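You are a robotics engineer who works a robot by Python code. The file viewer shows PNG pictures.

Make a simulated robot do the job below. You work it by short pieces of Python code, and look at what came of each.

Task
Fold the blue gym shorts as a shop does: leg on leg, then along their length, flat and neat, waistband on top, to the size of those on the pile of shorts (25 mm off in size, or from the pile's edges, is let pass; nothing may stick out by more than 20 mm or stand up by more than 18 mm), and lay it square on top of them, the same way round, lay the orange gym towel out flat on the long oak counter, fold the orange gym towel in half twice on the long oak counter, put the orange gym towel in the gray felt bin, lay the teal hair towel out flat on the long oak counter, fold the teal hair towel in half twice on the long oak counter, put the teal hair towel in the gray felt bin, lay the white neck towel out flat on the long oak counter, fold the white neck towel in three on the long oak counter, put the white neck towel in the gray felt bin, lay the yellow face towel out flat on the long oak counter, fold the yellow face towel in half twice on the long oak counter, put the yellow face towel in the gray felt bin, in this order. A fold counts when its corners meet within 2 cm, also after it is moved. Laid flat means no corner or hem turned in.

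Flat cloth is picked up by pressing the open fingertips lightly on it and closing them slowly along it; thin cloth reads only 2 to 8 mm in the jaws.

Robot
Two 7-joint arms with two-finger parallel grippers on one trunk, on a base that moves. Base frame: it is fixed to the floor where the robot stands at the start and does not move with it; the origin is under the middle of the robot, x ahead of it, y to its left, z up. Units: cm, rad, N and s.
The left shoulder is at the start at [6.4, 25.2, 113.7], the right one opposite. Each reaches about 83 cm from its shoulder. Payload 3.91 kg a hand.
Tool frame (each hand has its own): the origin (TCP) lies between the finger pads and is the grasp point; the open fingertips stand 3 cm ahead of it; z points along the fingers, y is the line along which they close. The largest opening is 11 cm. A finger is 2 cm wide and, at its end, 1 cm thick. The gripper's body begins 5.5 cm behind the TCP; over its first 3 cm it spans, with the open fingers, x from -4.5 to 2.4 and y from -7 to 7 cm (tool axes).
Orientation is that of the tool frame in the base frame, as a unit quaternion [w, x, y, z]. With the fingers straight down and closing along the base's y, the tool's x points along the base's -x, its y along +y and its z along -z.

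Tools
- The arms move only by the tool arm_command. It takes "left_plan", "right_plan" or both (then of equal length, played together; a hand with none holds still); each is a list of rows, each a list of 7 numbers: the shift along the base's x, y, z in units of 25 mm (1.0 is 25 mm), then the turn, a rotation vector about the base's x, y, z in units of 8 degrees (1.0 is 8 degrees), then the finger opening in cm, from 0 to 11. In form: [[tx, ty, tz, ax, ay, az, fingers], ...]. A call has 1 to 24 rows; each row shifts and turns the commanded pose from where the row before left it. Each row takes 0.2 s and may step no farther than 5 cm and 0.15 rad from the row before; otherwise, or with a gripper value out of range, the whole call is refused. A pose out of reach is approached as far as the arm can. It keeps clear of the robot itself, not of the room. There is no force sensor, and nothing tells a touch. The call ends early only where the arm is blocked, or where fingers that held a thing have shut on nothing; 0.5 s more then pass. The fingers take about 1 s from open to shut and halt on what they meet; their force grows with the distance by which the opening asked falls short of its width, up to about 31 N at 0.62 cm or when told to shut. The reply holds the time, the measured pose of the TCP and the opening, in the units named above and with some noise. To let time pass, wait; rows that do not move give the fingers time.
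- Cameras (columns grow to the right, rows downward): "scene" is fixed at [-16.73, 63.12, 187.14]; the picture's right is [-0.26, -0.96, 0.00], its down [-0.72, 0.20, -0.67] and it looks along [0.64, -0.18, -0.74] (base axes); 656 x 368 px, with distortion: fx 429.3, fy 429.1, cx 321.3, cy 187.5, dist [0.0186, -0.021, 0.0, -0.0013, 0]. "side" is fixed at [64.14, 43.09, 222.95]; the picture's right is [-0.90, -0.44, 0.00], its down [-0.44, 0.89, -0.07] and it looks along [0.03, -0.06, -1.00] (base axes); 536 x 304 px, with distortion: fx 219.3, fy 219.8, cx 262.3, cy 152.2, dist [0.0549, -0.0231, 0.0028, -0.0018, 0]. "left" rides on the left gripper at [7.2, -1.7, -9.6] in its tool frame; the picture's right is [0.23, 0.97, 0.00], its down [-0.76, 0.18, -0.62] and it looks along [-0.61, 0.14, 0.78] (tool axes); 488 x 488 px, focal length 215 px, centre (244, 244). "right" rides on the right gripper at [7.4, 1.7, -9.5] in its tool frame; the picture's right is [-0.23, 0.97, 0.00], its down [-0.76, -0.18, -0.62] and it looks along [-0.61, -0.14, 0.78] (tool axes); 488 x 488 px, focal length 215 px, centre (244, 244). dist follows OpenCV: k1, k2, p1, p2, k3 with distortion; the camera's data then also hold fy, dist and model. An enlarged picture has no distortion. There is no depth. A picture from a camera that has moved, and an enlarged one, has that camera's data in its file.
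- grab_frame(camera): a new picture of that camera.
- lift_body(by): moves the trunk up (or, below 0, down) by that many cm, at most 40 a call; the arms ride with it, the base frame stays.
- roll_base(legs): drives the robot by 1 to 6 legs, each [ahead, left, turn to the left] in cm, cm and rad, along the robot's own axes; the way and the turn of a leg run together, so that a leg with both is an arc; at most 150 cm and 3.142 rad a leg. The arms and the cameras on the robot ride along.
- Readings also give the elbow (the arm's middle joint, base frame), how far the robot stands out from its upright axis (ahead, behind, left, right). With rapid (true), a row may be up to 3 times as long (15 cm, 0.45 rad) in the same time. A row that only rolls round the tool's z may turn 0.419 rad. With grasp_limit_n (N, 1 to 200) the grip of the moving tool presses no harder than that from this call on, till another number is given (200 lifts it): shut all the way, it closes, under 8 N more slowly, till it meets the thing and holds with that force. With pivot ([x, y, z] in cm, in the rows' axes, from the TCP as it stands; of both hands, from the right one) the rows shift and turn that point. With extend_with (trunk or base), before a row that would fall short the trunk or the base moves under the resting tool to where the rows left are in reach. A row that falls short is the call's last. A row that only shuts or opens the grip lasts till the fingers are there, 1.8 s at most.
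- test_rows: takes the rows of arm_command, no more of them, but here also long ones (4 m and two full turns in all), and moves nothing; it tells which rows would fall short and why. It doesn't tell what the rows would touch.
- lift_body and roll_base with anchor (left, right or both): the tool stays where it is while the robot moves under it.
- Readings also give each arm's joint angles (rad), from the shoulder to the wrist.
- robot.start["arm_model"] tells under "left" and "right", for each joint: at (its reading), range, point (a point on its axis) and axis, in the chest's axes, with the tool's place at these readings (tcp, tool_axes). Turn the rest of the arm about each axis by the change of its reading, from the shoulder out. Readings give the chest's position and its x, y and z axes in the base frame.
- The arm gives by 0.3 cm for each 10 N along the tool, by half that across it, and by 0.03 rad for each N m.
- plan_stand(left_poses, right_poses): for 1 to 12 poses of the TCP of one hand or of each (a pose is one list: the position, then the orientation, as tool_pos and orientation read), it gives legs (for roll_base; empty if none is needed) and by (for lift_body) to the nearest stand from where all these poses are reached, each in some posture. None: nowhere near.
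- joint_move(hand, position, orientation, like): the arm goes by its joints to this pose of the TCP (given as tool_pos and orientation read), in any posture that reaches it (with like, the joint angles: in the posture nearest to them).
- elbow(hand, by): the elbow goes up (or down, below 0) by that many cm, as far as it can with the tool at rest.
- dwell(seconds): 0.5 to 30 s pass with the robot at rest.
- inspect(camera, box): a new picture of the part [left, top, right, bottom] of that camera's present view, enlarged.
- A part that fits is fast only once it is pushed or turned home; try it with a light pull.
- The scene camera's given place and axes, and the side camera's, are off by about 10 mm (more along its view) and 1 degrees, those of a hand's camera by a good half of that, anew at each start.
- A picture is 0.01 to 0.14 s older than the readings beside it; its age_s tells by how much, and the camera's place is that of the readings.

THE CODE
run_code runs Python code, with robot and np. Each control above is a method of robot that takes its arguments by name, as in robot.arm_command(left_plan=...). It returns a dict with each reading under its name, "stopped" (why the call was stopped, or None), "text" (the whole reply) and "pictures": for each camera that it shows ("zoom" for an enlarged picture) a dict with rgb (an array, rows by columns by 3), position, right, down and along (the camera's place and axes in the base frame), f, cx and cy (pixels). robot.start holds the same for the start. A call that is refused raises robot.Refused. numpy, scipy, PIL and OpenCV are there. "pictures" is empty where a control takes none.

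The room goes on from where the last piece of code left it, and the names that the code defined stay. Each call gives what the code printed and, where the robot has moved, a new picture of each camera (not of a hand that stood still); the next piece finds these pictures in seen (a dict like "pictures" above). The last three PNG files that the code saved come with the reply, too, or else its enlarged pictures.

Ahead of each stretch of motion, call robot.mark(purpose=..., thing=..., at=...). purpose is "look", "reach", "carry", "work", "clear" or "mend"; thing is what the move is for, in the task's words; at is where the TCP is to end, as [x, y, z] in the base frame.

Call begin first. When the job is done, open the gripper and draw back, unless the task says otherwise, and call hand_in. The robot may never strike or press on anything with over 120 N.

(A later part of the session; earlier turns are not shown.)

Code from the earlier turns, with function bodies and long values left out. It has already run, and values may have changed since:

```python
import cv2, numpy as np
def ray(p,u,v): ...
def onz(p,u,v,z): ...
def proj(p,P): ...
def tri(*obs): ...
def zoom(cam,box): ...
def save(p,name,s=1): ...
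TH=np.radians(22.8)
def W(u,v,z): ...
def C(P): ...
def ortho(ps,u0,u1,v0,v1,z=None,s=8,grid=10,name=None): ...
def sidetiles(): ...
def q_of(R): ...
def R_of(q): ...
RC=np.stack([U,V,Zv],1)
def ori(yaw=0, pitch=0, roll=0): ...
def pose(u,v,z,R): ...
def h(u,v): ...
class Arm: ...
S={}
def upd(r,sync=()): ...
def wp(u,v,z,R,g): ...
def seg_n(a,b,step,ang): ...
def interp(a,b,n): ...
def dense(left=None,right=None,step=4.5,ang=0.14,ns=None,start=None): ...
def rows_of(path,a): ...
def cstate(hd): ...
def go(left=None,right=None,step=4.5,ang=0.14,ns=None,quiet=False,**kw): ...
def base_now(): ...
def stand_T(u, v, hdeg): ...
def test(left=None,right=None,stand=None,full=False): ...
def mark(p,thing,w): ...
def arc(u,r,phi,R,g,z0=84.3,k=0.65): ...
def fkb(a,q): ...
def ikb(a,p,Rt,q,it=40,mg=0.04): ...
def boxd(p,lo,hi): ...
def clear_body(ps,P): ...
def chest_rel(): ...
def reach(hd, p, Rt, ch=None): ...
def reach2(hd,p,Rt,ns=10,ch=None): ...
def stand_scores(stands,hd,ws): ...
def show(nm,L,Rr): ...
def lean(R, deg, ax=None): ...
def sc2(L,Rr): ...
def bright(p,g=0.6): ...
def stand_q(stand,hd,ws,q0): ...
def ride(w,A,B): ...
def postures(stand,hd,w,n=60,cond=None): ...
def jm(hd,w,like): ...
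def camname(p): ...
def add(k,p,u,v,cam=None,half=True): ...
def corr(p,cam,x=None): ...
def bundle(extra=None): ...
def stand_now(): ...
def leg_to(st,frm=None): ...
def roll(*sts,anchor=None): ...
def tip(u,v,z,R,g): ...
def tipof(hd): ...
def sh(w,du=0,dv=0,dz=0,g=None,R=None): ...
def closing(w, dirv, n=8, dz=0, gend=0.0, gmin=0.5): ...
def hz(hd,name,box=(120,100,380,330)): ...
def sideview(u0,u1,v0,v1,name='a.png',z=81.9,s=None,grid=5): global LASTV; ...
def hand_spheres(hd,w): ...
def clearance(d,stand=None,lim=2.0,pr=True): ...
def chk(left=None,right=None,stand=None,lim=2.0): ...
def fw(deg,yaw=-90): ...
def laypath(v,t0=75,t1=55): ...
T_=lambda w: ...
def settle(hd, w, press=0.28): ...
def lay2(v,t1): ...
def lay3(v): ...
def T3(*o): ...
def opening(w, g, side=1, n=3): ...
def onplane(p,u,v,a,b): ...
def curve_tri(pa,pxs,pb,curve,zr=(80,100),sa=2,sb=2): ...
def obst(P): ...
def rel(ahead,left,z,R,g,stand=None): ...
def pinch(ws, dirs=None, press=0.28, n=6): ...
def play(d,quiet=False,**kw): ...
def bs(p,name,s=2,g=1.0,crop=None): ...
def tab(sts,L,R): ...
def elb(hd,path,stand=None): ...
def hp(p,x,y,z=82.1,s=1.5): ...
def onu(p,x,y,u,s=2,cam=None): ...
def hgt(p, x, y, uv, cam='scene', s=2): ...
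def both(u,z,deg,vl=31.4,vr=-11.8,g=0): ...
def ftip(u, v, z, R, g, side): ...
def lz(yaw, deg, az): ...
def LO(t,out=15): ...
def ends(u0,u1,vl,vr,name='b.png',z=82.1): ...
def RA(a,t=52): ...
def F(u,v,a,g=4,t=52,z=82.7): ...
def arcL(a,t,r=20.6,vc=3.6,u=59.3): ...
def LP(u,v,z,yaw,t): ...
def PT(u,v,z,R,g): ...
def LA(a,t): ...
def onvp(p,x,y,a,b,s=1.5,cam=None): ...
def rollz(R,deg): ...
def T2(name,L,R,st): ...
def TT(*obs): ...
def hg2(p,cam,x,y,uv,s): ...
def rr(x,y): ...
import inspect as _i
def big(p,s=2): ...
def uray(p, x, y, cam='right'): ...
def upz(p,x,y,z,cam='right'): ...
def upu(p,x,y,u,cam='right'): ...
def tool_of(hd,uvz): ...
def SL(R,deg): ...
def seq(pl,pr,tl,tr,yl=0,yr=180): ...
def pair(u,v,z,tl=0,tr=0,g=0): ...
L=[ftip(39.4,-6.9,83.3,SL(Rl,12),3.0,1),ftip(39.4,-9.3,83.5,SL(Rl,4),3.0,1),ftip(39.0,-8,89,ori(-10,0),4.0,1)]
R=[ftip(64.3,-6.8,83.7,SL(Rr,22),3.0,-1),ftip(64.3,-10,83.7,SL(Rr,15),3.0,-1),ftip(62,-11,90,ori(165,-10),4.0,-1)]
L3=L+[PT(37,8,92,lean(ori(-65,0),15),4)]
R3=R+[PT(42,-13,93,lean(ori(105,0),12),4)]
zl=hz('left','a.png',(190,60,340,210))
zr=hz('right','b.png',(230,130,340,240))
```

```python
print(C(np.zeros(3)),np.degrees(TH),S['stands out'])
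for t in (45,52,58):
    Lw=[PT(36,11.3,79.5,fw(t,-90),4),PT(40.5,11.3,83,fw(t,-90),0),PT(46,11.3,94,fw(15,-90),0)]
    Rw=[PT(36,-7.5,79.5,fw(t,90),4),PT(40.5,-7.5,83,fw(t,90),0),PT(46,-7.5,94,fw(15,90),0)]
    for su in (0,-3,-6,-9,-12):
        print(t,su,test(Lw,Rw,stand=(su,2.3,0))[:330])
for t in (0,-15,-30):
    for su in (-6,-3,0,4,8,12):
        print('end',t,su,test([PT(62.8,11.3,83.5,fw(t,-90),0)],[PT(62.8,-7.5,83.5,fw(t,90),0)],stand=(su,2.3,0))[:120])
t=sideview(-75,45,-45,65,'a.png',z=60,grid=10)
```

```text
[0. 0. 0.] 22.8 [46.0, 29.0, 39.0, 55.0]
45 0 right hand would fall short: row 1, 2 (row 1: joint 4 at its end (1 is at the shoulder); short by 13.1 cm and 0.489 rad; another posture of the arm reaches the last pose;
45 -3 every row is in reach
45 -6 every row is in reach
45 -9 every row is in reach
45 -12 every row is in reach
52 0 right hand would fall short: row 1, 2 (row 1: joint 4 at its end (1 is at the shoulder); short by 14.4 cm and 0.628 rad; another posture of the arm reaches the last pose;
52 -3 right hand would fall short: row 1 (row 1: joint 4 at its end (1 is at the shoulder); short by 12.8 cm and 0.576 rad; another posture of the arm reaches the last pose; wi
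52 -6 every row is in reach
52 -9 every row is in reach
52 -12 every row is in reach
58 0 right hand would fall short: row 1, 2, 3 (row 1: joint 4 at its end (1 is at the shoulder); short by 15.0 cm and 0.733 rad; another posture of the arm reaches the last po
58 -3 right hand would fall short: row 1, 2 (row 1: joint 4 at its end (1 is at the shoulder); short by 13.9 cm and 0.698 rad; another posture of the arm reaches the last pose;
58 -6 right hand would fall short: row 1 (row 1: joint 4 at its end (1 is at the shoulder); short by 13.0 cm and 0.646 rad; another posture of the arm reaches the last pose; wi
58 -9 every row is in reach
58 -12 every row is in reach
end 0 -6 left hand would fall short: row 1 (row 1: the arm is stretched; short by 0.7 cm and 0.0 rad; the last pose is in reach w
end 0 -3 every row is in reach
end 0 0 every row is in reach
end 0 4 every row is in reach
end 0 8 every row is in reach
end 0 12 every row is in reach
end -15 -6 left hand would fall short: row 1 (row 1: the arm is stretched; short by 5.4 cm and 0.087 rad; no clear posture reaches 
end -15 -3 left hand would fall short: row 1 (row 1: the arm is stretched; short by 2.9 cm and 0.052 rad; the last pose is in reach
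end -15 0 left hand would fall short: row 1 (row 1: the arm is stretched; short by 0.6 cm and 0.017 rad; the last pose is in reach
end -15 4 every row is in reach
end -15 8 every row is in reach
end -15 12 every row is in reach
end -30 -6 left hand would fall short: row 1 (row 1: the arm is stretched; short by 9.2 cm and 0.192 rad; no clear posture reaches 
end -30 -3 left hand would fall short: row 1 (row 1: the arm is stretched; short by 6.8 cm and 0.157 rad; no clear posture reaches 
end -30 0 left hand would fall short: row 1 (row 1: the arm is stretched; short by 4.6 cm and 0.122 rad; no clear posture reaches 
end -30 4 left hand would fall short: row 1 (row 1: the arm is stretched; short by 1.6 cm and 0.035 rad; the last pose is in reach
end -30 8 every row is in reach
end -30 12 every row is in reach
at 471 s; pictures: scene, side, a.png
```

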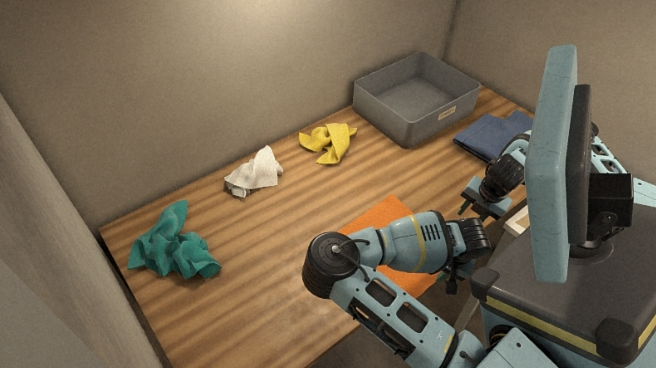

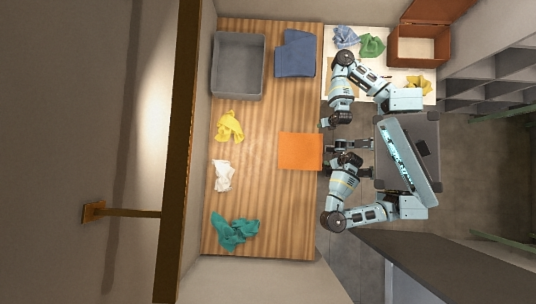

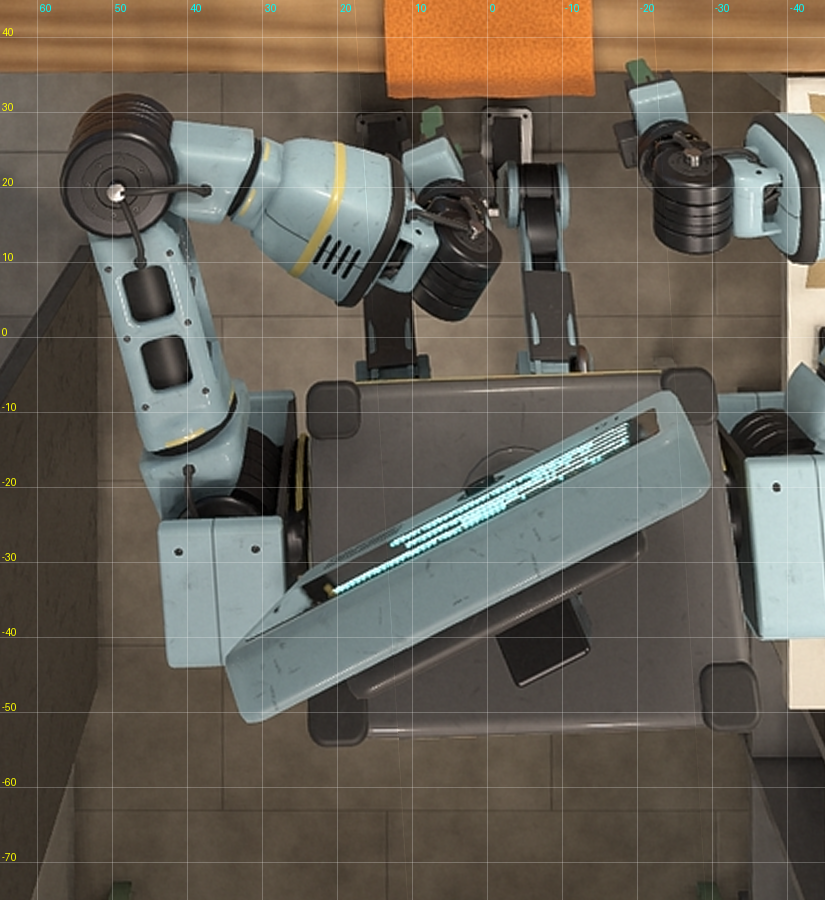

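```python
p4=zoom('side',(300,200,536,304)); bs(p4,'a.png',2.2,1.6)
```

```text
at 471 s; pictures: a.png
```

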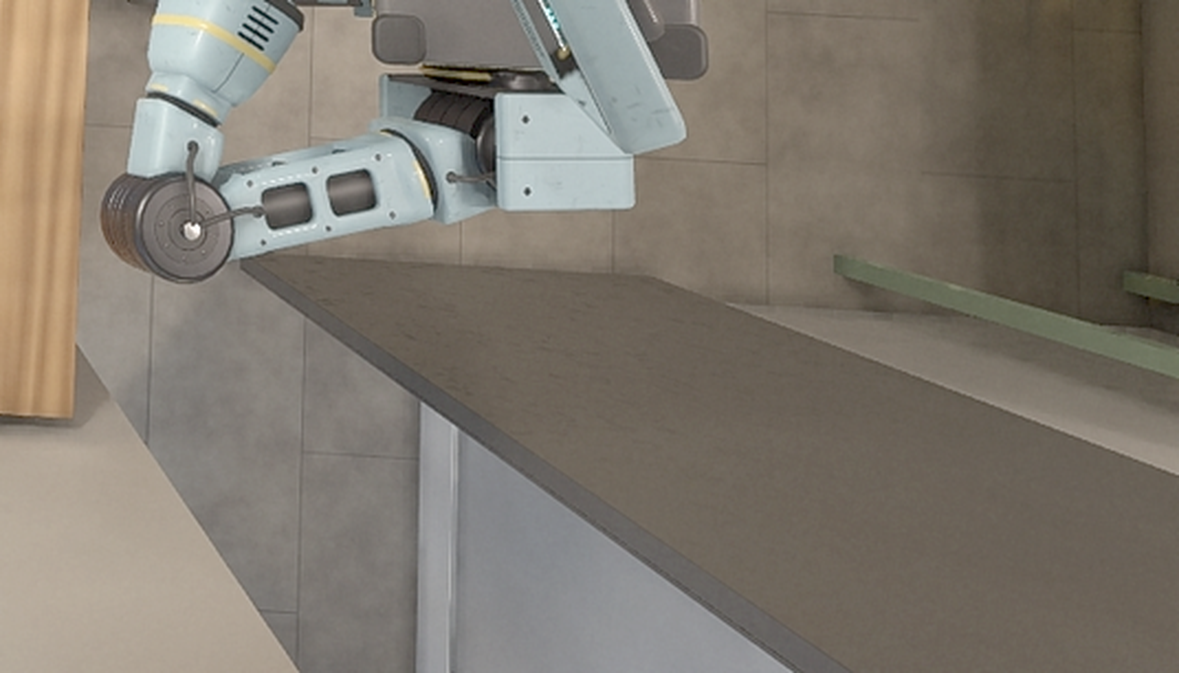

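```python
def lowf(hd,u,v,z,t,g):
    # pose from the inner end of the lower (near) finger
    R=fw(t,-90 if hd=='left' else 90); return ftip(u,v,z,R,g,-1 if hd=='left' else 1)
def scoop(hd,v,P,t):
    pu,pz=P
    return [lowf(hd,pu-1.8,v,pz+3.0,t,7),lowf(hd,pu-0.9,v,pz-0.6,t,7),lowf(hd,pu+0.9,v,pz-1.1,t,7),lowf(hd,pu+0.7,v,81.3,t,5.5),lowf(hd,pu+1.3,v,82.8,t,3.5),lowf(hd,pu+2.3,v,82.3,t,2.2)]
for t,su in[(45,1),(45,-1),(50,-1),(50,-3),(54,-3)]:
    Lw=scoop('left',11.3,(37.4,79.7),t)+[PT(45,11.3,90,fw(25,-90),0),PT(54,11.3,92,fw(0,-90),0),PT(63,11.3,83.6,fw(0,-90),0),PT(66,11.3,85,fw(0,-90),3)]
    Rw=scoop('right',-8,(38,80.7),t)+[PT(45,-8,90,fw(25,90),0),PT(54,-8,92,fw(0,90),0),PT(63.5,-8,83.6,fw(0,90),0),PT(66.5,-8,85,fw(0,90),3)]
    print(t,su,test(Lw,Rw,stand=(su,2.3,0))[:400])
```

```text
45 1 right hand would fall short: row 1, 2 (row 1: joint 4 at its end (1 is at the shoulder); short by 8.4 cm and 0.489 rad; another posture of the arm reaches the last pose; 
45 -1 right hand would fall short: row 1 (row 1: joint 4 at its end (1 is at the shoulder); short by 7.4 cm and 0.436 rad; another posture of the arm reaches the last pose; wit
50 -1 right hand would fall short: row 1, 2 (row 1: joint 4 at its end (1 is at the shoulder); short by 8.4 cm and 0.559 rad; another posture of the arm reaches the last pose; 
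50 -3 left hand would fall short: row 10 (row 10: the arm is stretched; short by 1.0 cm and 0.0 rad; the last pose is in reach with the trunk moved by -5.0 cm; with extend_with | right hand would fall short: row 1, 10 (row 1: joint 4 at its end (1 is at the shoulder); short by 7.6 cm and 0.489 rad; the last pose is in reach with the trunk moved by
54 -3 left hand would fall short: row 10 (row 10: the arm is stretched; short by 1.0 cm and 0.0 rad; the last pose is in reach with the trunk moved by -5.0 cm; with extend_with | right hand would fall short: row 1, 2, 10 (row 1: joint 4 at its end (1 is at the shoulder); short by 8.4 cm and 0.593 rad; the last pose is in reach with the trunk moved
at 471 s; pictures: scene, side
```

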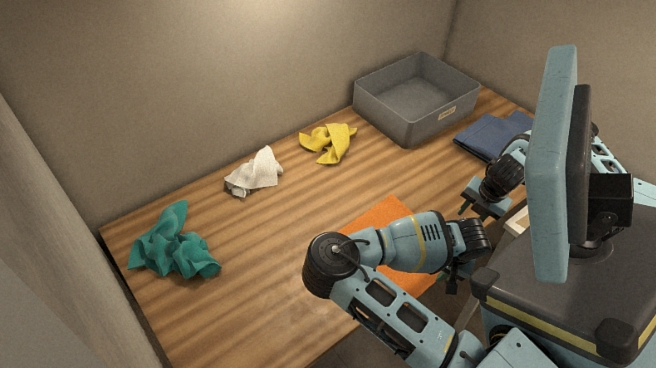

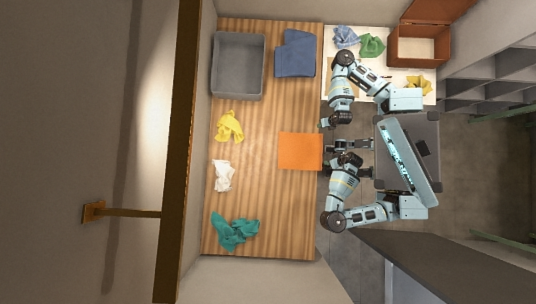

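```python
def scoop(hd,v,P,t):
    pu,pz=P
    return [lowf(hd,pu-1.8,v,pz+3.5,t-20,7),lowf(hd,pu-0.7,v,pz-0.6,t-4,7),lowf(hd,pu+0.9,v,pz-1.1,t,7),lowf(hd,pu+0.7,v,81.3,t,5.5),lowf(hd,pu+1.3,v,82.8,t-3,3.5),lowf(hd,pu+2.3,v,82.3,t-3,2.2)]
for t,su,sv in[(45,0,1.7),(45,-1.5,1.7),(48,-1.5,1.7),(50,-1.5,1.7),(50,-3,1.7),(53,-3,1.7),(48,-1.5,4)]:
    Lw=scoop('left',11.3,(37.4,79.7),t)+[PT(45,11.3,90,fw(25,-90),0),PT(54,11.3,92,fw(0,-90),0),PT(63,11.3,83.6,fw(0,-90),0),PT(66,11.3,85,fw(8,-90),3)]
    Rw=scoop('right',-8,(38,80.7),t)+[PT(45,-8,90,fw(25,90),0),PT(54,-8,92,fw(0,90),0),PT(63.5,-8,83.6,fw(0,90),0),PT(66.5,-8,85,fw(8,90),3)]
    print(t,su,test(Lw,Rw,stand=(su,sv,0))[:400])
print(S['left_joint angles'],S['right_joint angles'])
```

```text
45 0 every row is in reach
45 -1.5 every row is in reach
48 -1.5 every row is in reach
50 -1.5 every row is in reach
50 -3 every row is in reach
53 -3 every row is in reach
48 -1.5 every row is in reach
[2.19, 0.304, -1.693, 2.374, 1.377, -1.531, 0.915] [1.866, 0.826, -1.344, 2.456, 1.361, -1.737, -0.209]
at 471 s; pictures: scene, side
```

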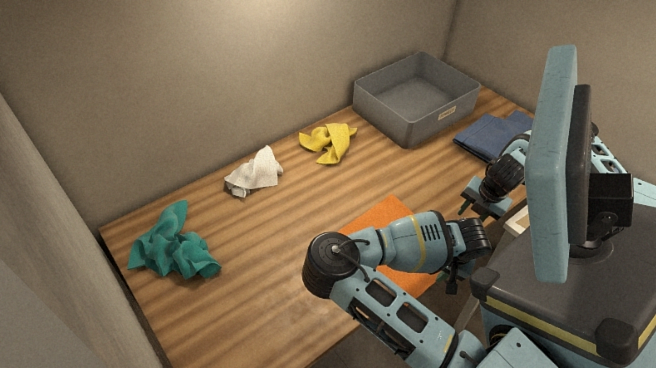

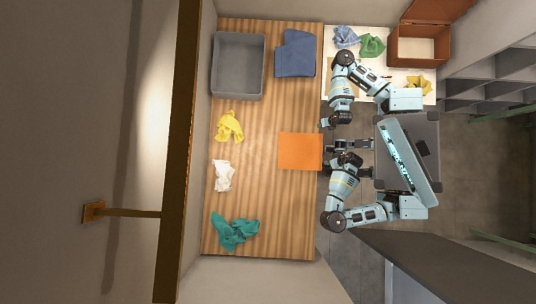

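```python
Lw=scoop('left',11.3,(37.4,79.7),50); Rw=scoop('right',-8,(38,80.7),50)
mark('reach','orange gym towel',Rw[1])
roll((-1.5,3,0))
if chk(Lw,Rw):
    go(Lw[:2],Rw[:2],step=[4,2])
    zl=hz('left','a.png',(120,90,380,300)); zr=hz('right','b.png',(120,90,380,300))
```

```text
t 472.6 None stand (np.float64(-1.35), np.float64(2.95), np.float64(-0.11)) chest [  3.    2.8 114.4]
left uvz [30.54  6.53 95.  ] g 4.00 err [0. 0. 0.] elbow [ 37.  35. 118.]
right uvz [ 34.73 -14.66  95.94] g 3.98 err [0. 0. 0.] elbow [ 29. -45. 110.]
t 474.3 left uvz [37.07 11.37 83.69] g 6.98 err [ 0.1   0.07 -0.01] elbow [ 38.  35. 111.]
t 474.3 right uvz [37.66 -7.93 84.7 ] g 7.00 err [ 0.09  0.07 -0.  ] elbow [ 31. -38. 100.]
at 474 s; pictures: scene, right, left, side, a.png, b.png
```

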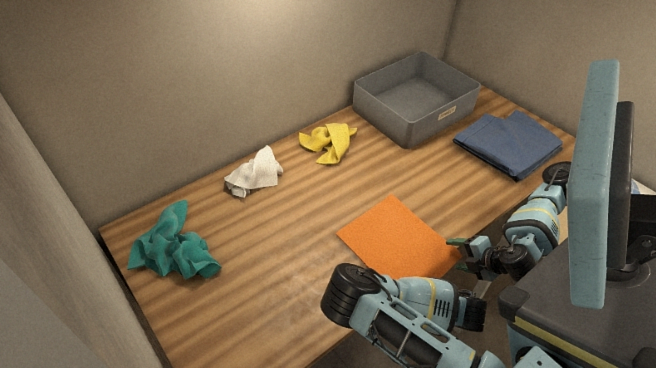

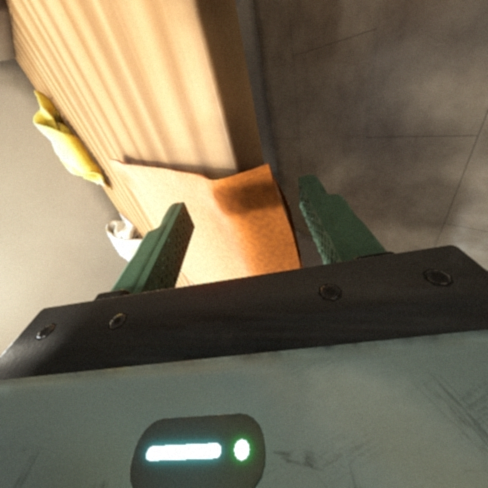

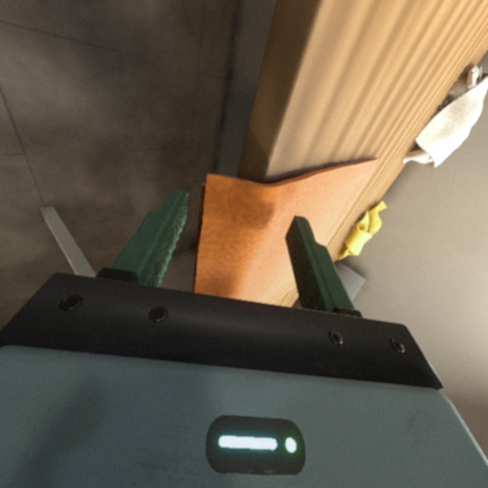

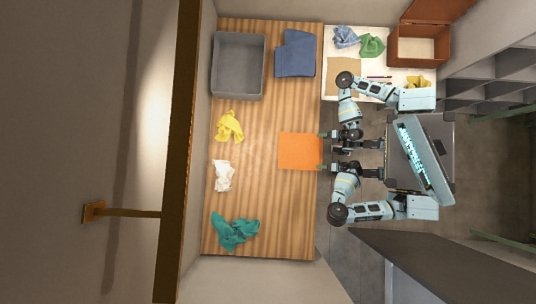

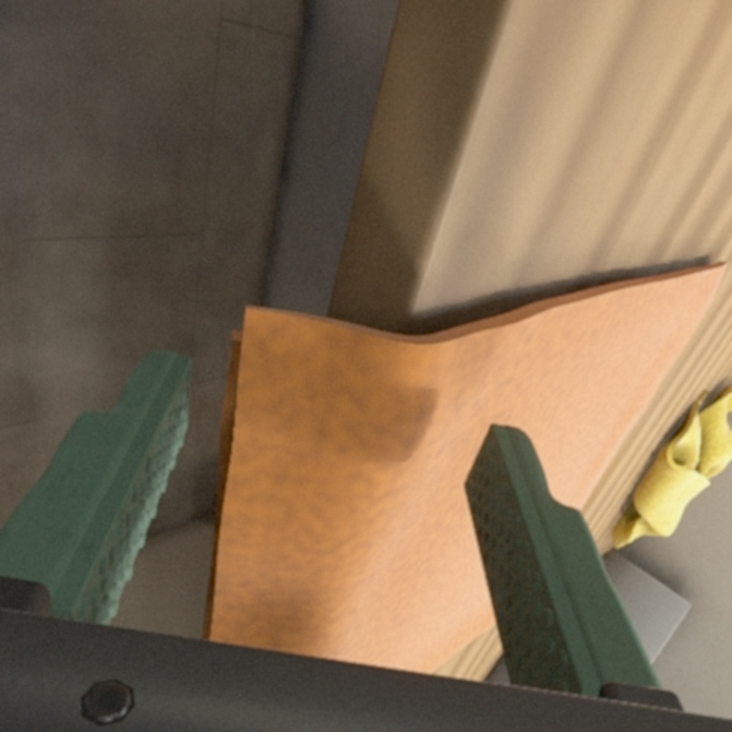

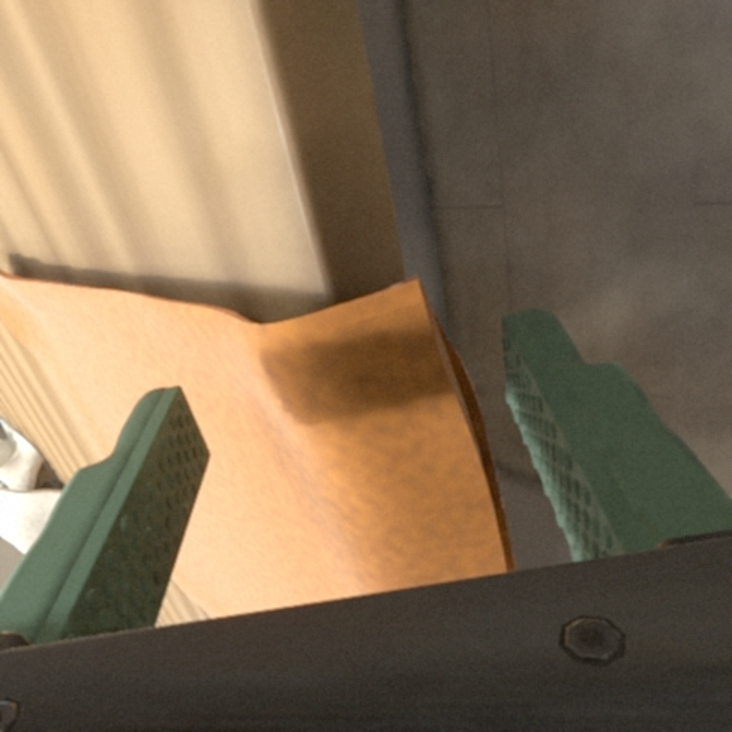

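```python
def onv(p,cam,x,y,v,s=1.5):
    o,d=ray(corr(p,cam),(x+.5)/s-.5,(y+.5)/s-.5); o=C(o);d=np.array(d)@RC; return (o+d*(v-o[1])/d[1]).round(1)
print('L corner',onv(zl,'left',247,307,13.55),'low corner',onv(zl,'left',232,333,13.0),onv(zl,'left',232,333,13.4),'crest',onv(zl,'left',420,342,13.65),'counter',onv(zl,'left',413,313,13.7),'hem@v11.3',onv(zl,'left',228,400,11.3),'tip',onv(zl,'left',190,358,12.15),'far',onv(zl,'left',722,263,13.85))
print('R corner',onv(zr,'right',418,280,-10.25),'crest',onv(zr,'right',262,323,-10.1),'counter',onv(zr,'right',330,295,-10.2),'hem@v-8',onv(zr,'right',460,360,-8),'tip',onv(zr,'right',503,318,-8.85))
```

```text
L corner [37.4 13.6 79.6] low corner [37.1 13.  79.6] [36.5 13.4 80.3] crest [40.1 13.6 82.3] counter [41.2 13.7 81.2] hem@v11.3 [37.2 11.3 79.6] tip [36.5 12.2 78.9] far [64.8 13.8 82.2]
R corner [ 38.7 -10.2  80.7] crest [ 41.2 -10.1  83.1] counter [ 40.4 -10.2  81.7] hem@v-8 [38.7 -8.  79.8] tip [37.9 -8.8 79.2]
at 474 s; pictures: none, as the robot has not moved
```

```python
mark('reach','orange gym towel',Rw[-1])
go(Lw[2:],Rw[2:],step=[1,1,1,0.7])
zl=hz('left','a.png',(150,120,350,300)); zr=hz('right','b.png',(150,120,350,300))
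```

```text
t 476.4 left uvz [38.39 11.33 85.13] g 2.20 err [ 0.13  0.03 -0.02] elbow [ 38.  35. 112.]
t 476.4 right uvz [38.94 -7.97 85.19] g 2.21 err [0.09 0.03 0.04] elbow [ 31. -38. 101.]
at 476 s; pictures: scene, right, left, side, a.png, b.png
```

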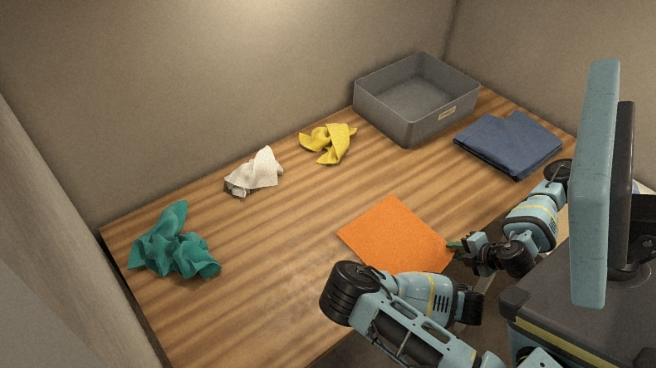

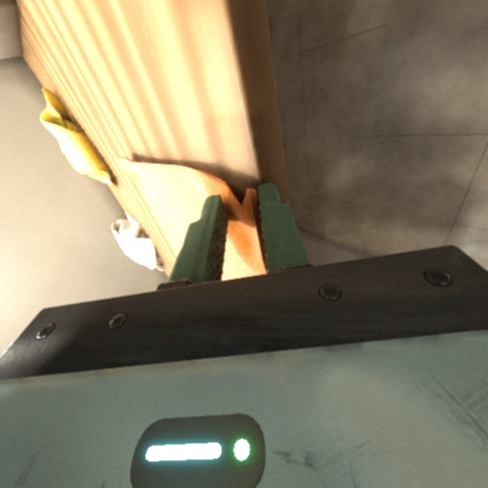

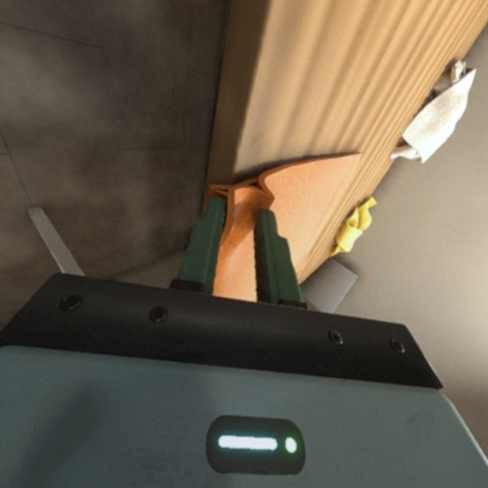

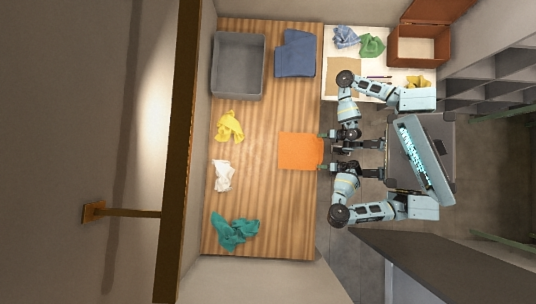

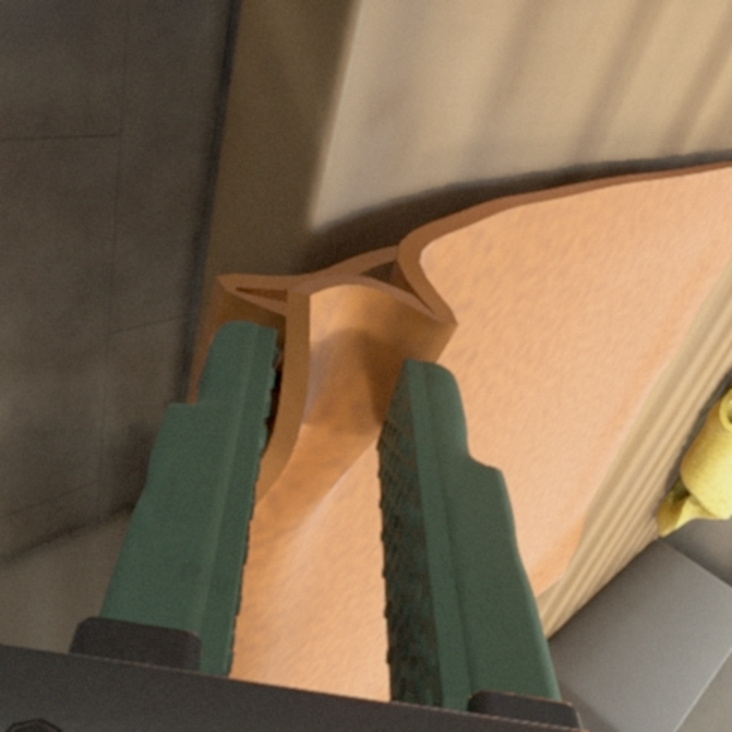

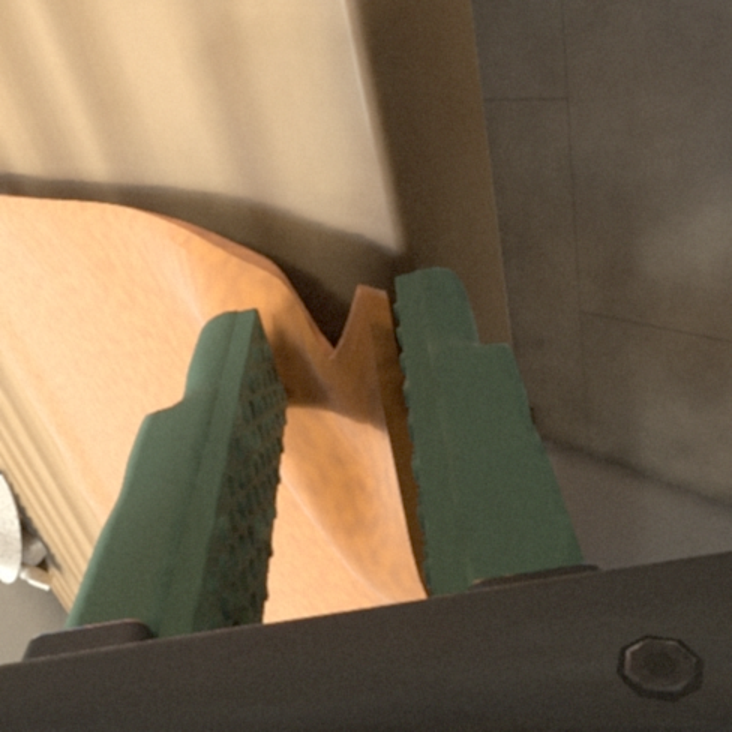

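```python
L=[lowf('left',37.6,11.3,82.0,47,4.5),lowf('left',36.3,11.3,79.8,48,7),lowf('left',36.8,11.3,77.6,50,8.5)]
R=[lowf('right',38.2,-8,82.0,47,4.5),lowf('right',37.0,-8,80.3,48,7),lowf('right',37.4,-8,78.4,50,8.5)]
if chk(L,R):
    mark('mend','orange gym towel',R[-1])
    go(L,R,step=[1,1,1.2])
    zl=hz('left','a.png',(120,90,380,300)); zr=hz('right','b.png',(120,90,380,300))
    t=sideview(30,75,-20,25,'c.png',z=82.4)
```

```text
t 478.1 left uvz [37.28 11.35 82.73] g 8.51 err [ 0.05  0.05 -0.05] elbow [ 38.  34. 110.]
t 478.1 right uvz [37.96 -7.99 83.58] g 8.50 err [ 0.12  0.01 -0.  ] elbow [ 31. -38.  99.]
at 478 s; pictures: scene, right, left, side, a.png, b.png, c.png
```

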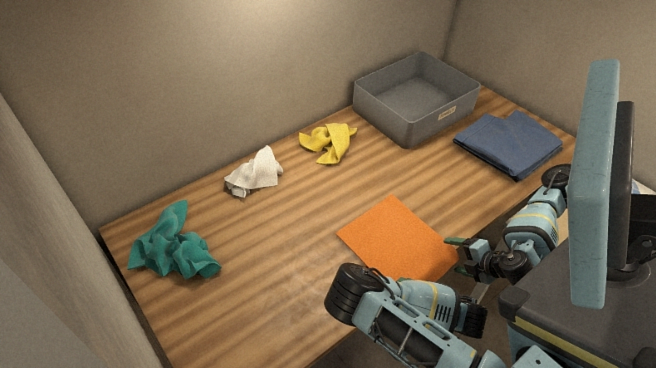

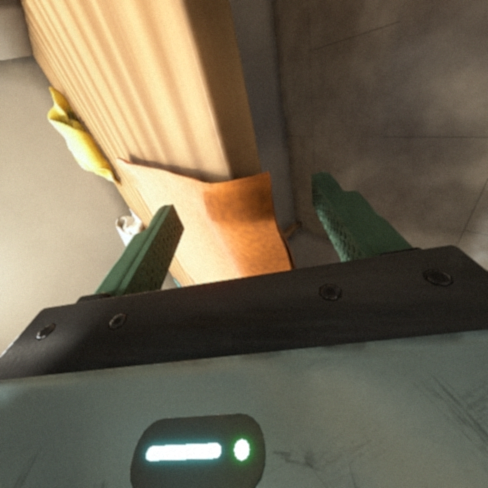

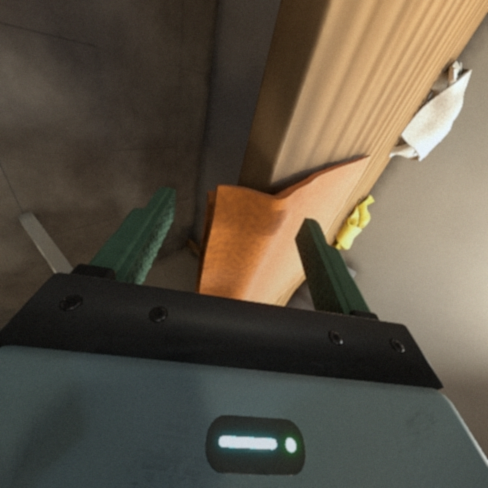

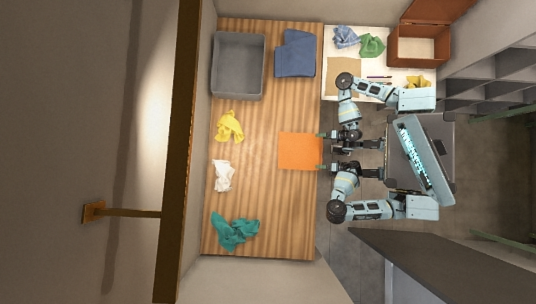

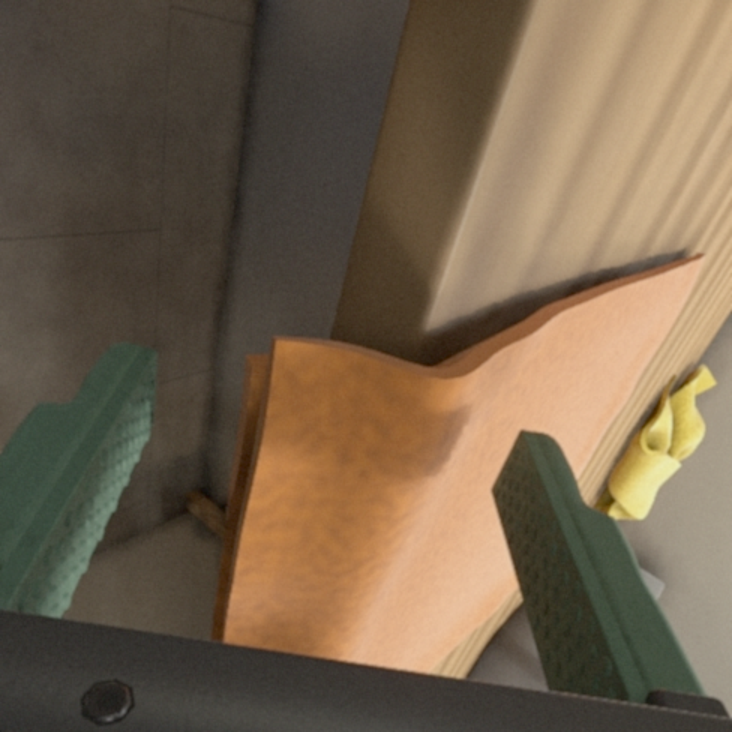

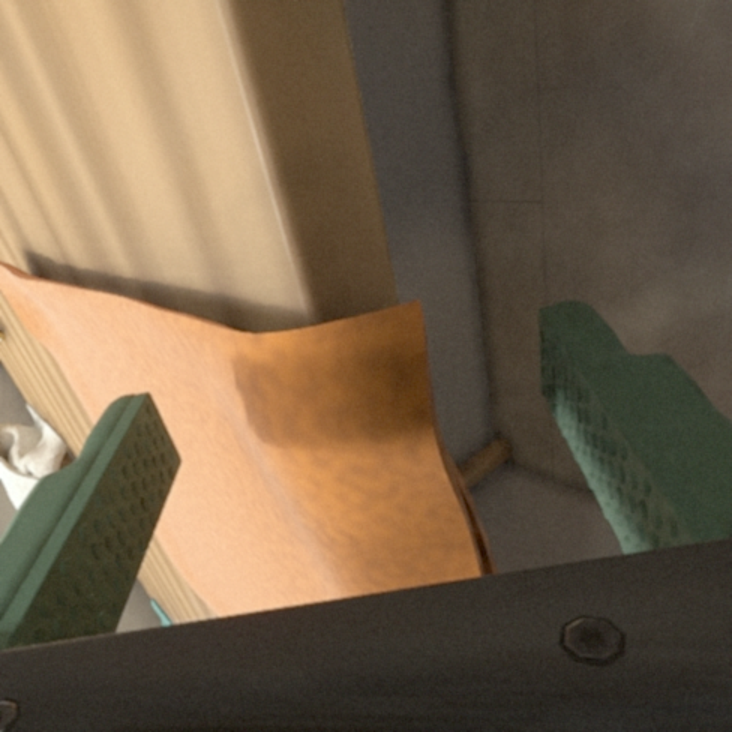

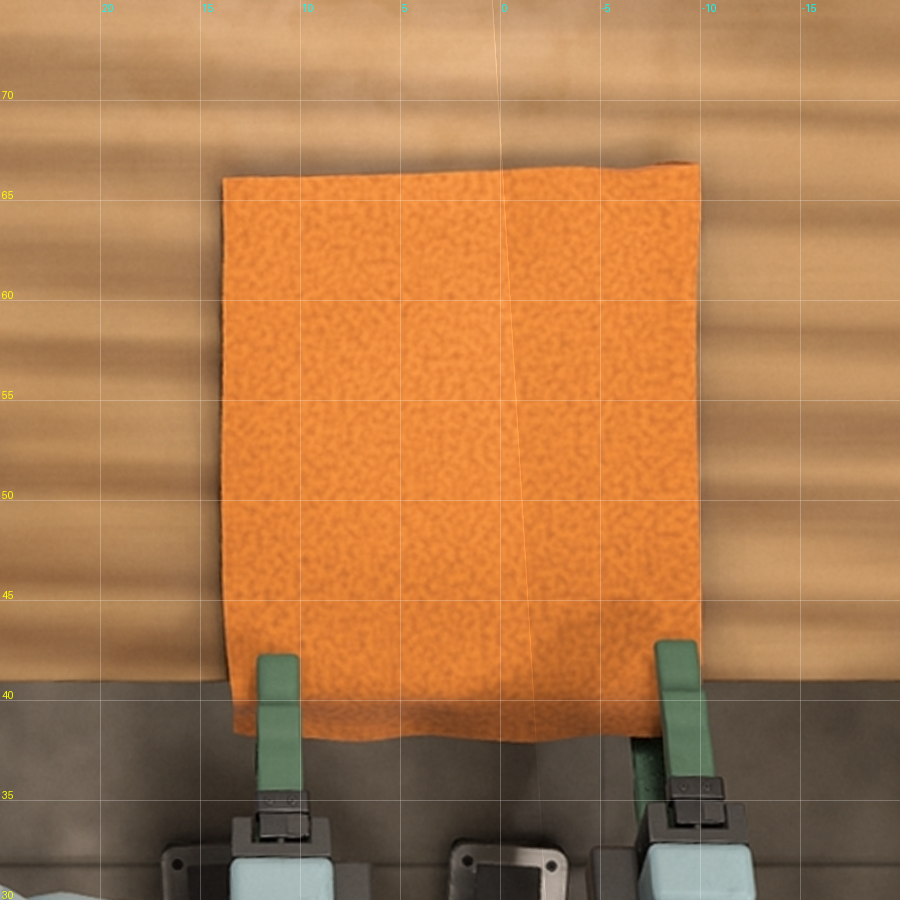

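```python
print('L top',onv(zl,'left',275,338,13.3),'low',onv(zl,'left',250,357,13.1),'hem',onv(zl,'left',244,430,11.3),'tip',onv(zl,'left',157,350,12.3),'counter',onv(zl,'left',425,333,13.7))
print('R corner',onv(zr,'right',422,300,-10.25),'hem',onv(zr,'right',432,385,-8),'tip',onv(zr,'right',540,310,-9),'counter',onv(zr,'right',313,315,-10.2))
def scoop2(hd,v,P,t,D=2.8,E=(40.7,81.7),gs=(8.5,7.5,6,4.5,3.0),angs=(None,195,175,158,143)):
    P=np.array(P);E=np.array(E);r=np.linalg.norm(P-E);a0=np.degrees(np.arctan2(*(P-E)[::-1]))%360
    f=np.array([np.sin(np.radians(t)),-np.cos(np.radians(t))]);out=[]
    for a,g in zip(angs,gs):
        a=a0 if a is None else min(a,a0); T=E+(r-0.1)*np.array([np.cos(np.radians(a)),np.sin(np.radians(a))])+D*f
        out.append(lowf(hd,T[0],v,T[1],t,g)); print(hd,round(a),T.round(1),end='; ')
    print(); return out
Lw=scoop2('left',11.3,(37.6,79.6),50); Rw=scoop2('right',-8,(38.3,80.4),50,D=2.5)
print(chk(Lw,Rw))
```

```text
L top [37.8 13.3 79.7] low [37.  13.1 79.8] hem [37.1 11.3 79.8] tip [36.4 12.3 77.6] counter [40.8 13.7 81.5]
R corner [ 38.6 -10.2  80.3] hem [39.2 -8.  79.9] tip [37.9 -9.  77.6] counter [ 40.6 -10.2  81.6]
left 214 [39.8 77.9]; left 195 [39.3 79. ]; left 175 [39.2 80.2]; left 158 [39.5 81.3]; left 143 [39.9 82.1]; 
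right 208 [40.3 78.8]; right 195 [40.1 79.4]; right 175 [40.  80.3]; right 158 [40.2 81.1]; right 143 [40.5 81.7]; 
True
at 478 s; pictures: scene, side
```

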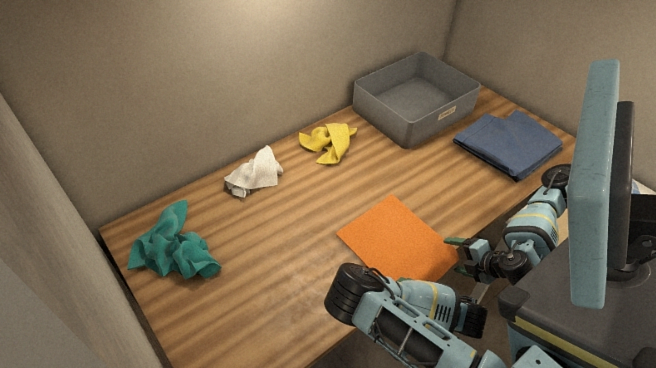

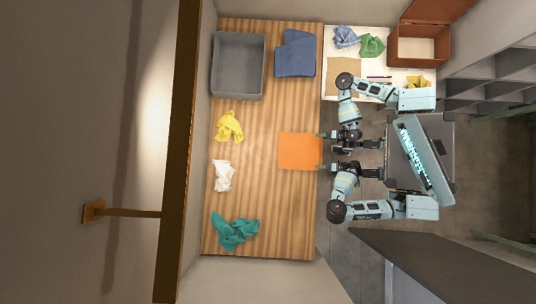

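```python
Lw=scoop2('left',11.3,(37.5,79.8),50,D=2.7,E=(40.7,82.0),angs=(None,195,175,158,143)); Rw=scoop2('right',-8,(38.2,80.8),50,D=2.2,E=(40.8,82.3),angs=(None,195,175,158,143))
if chk(Lw,Rw):
    mark('reach','orange gym towel',Rw[-1])
    go(Lw,Rw,step=[1.2,0.8,0.8,0.8,0.8])
    zl=hz('left','a.png',(150,120,350,300)); zr=hz('right','b.png',(150,120,350,300))
```

```text
left 215 [39.7 78.1]; left 195 [39.1 79.3]; left 175 [39.  80.6]; left 158 [39.3 81.7]; left 143 [39.7 82.5]; 
right 210 [40.  79.4]; right 195 [39.7 80.1]; right 175 [39.6 81.1]; right 158 [39.8 82. ]; right 143 [40.2 82.6]; 
t 480.4 left uvz [38.52 11.32 85.58] g 2.98 err [ 0.11  0.02 -0.04] elbow [ 38.  35. 112.]
t 480.4 right uvz [38.93 -7.96 85.66] g 3.04 err [ 0.09  0.04 -0.05] elbow [ 32. -38. 101.]
at 480 s; pictures: scene, right, left, side, a.png, b.png
```

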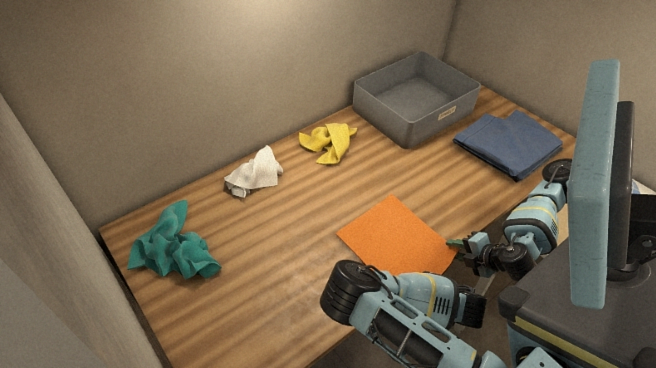

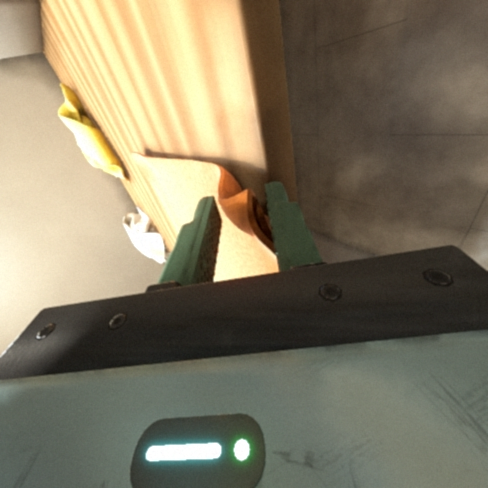

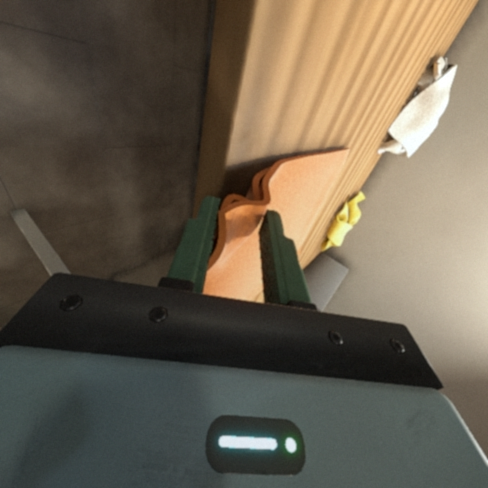

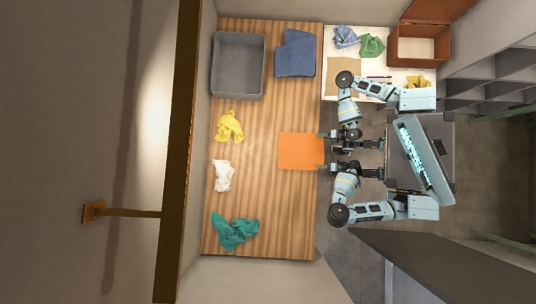

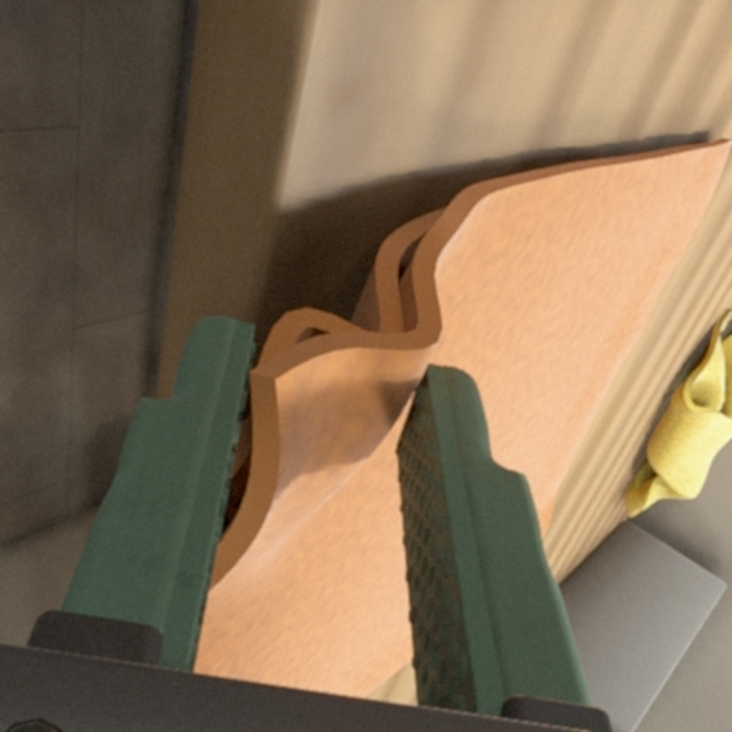

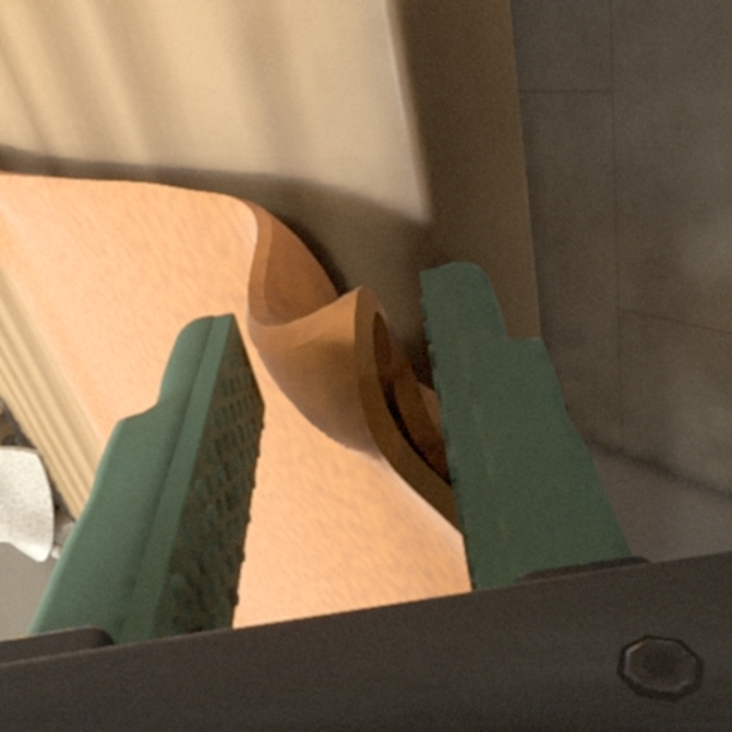

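```python
for nm,xy in[('corner',(262,375)),('mid',(340,340)),('crest',(435,330)),('mid2',(432,260)),('foot',(470,190)),('low1',(305,313)),('low2',(262,365)),('low3',(385,335))]:
    print('L',nm,onv(zl,'left',*xy,13.3))
print('L hem at finger',onv(zl,'left',258,480,12.3),onv(zl,'left',215,585,10.3),'tip',onv(zl,'left',253,325,12.3))
for nm,xy in[('corner',(362,290)),('crest',(262,322)),('foot',(245,203))]:
    print('R',nm,onv(zr,'right',*xy,-10.8))
print('R hem at finger',onv(zr,'right',372,400,-9.5),onv(zr,'right',450,510,-7.5),'tip',onv(zr,'right',420,272,-9.5))
t=sideview(32,52,-15,18,'c.png',z=83)
print(robot.start['text'][:1500] if 'text' in robot.start else '')
```

```text
L corner [37.1 13.3 84.8]
L mid [38.8 13.3 84.7]
L crest [40.6 13.3 85.3]
L mid2 [43.  13.3 83.5]
L foot [47.8 13.3 81.3]
L low1 [39.  13.3 83.9]
L low2 [37.2 13.3 84.7]
L low3 [39.7 13.3 85. ]
L hem at finger [36.5 12.3 85.6] [36.2 10.3 85.4] tip [39.4 12.3 82.6]
R corner [ 37.9 -10.8  85.2]
R crest [ 38.4 -10.8  86.3]
R foot [ 42.4 -10.8  83.8]
R hem at finger [37.8 -9.5 85.6] [37.4 -7.5 85. ] tip [39.9 -9.5 82.6]
time: 0.0
left_tool_pos: [34.71, 48.35, 111.48]
left_orientation: [-0.001, -0.004, 1.0, 0.0]
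left_gripper_width: 11.0
left_joint angles: [0.784, 2.025, -0.115, 1.976, 2.058, -1.602, 0.321]
left_elbow: [4.81, 55.29, 128.2]
right_tool_pos: [29.59, 5.2, 118.64]
right_orientation: [0.001, -0.002, 1.0, -0.004]
right_gripper_width: 11.0
right_joint angles: [2.615, 0.073, -1.347, 1.77, -0.951, 1.693, -1.347]
right_elbow: [34.02, -24.69, 132.5]
trunk travel left (down, up): [-40.0, 11.4]
robot x, y, heading: [0.3, -0.16, -0.001]
stands out: [41.0, 29.0, 63.0, 32.0]
chest position: [4.59, 0.0, 114.59]
chest axes: [[0.8928, 0.0, -0.4504], [0.0, 1.0, 0.0], [0.4504, 0.0, 0.8928]]
at 480 s; pictures: c.png
```

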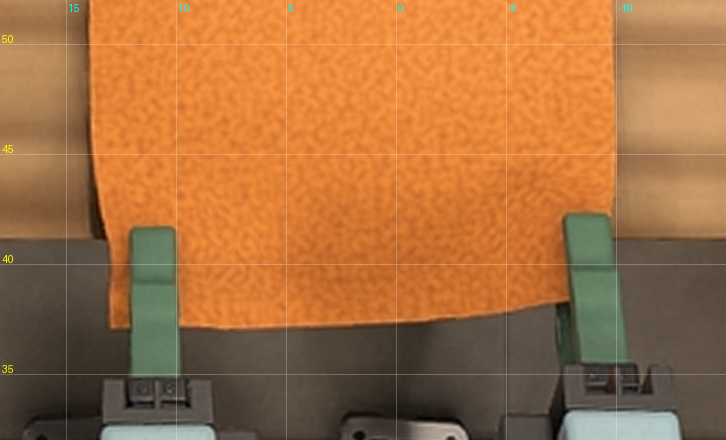

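```python
L=[lowf('left',39.7-0.6*k,11.3,82.5+0.3*k,50,3.0*(1-k)+0.5*k) for k in(.35,.7,1)]; R=[lowf('right',40.2-0.7*k,-8,82.6+0.4*k,50,3.0*(1-k)+0.5*k) for k in(.35,.7,1)]
L.append(sh(L[-1],g=0));R.append(sh(R[-1],g=0))
go(L,R)
zl=hz('left','a.png',(150,120,350,300)); zr=hz('right','b.png',(150,120,350,300))
t=sideview(30,75,-20,25,'c.png',z=82.4)
```

```text
t 486.4 left uvz [37.1  11.3  84.83] g 0.74 err [ 0.13 -0.   -0.09] elbow [ 38.  34. 111.]
t 486.4 right uvz [37.49 -7.96 85.1 ] g 0.62 err [ 0.13  0.04 -0.02] elbow [ 31. -38. 100.]
at 486 s; pictures: scene, right, left, side, a.png, b.png, c.png
```

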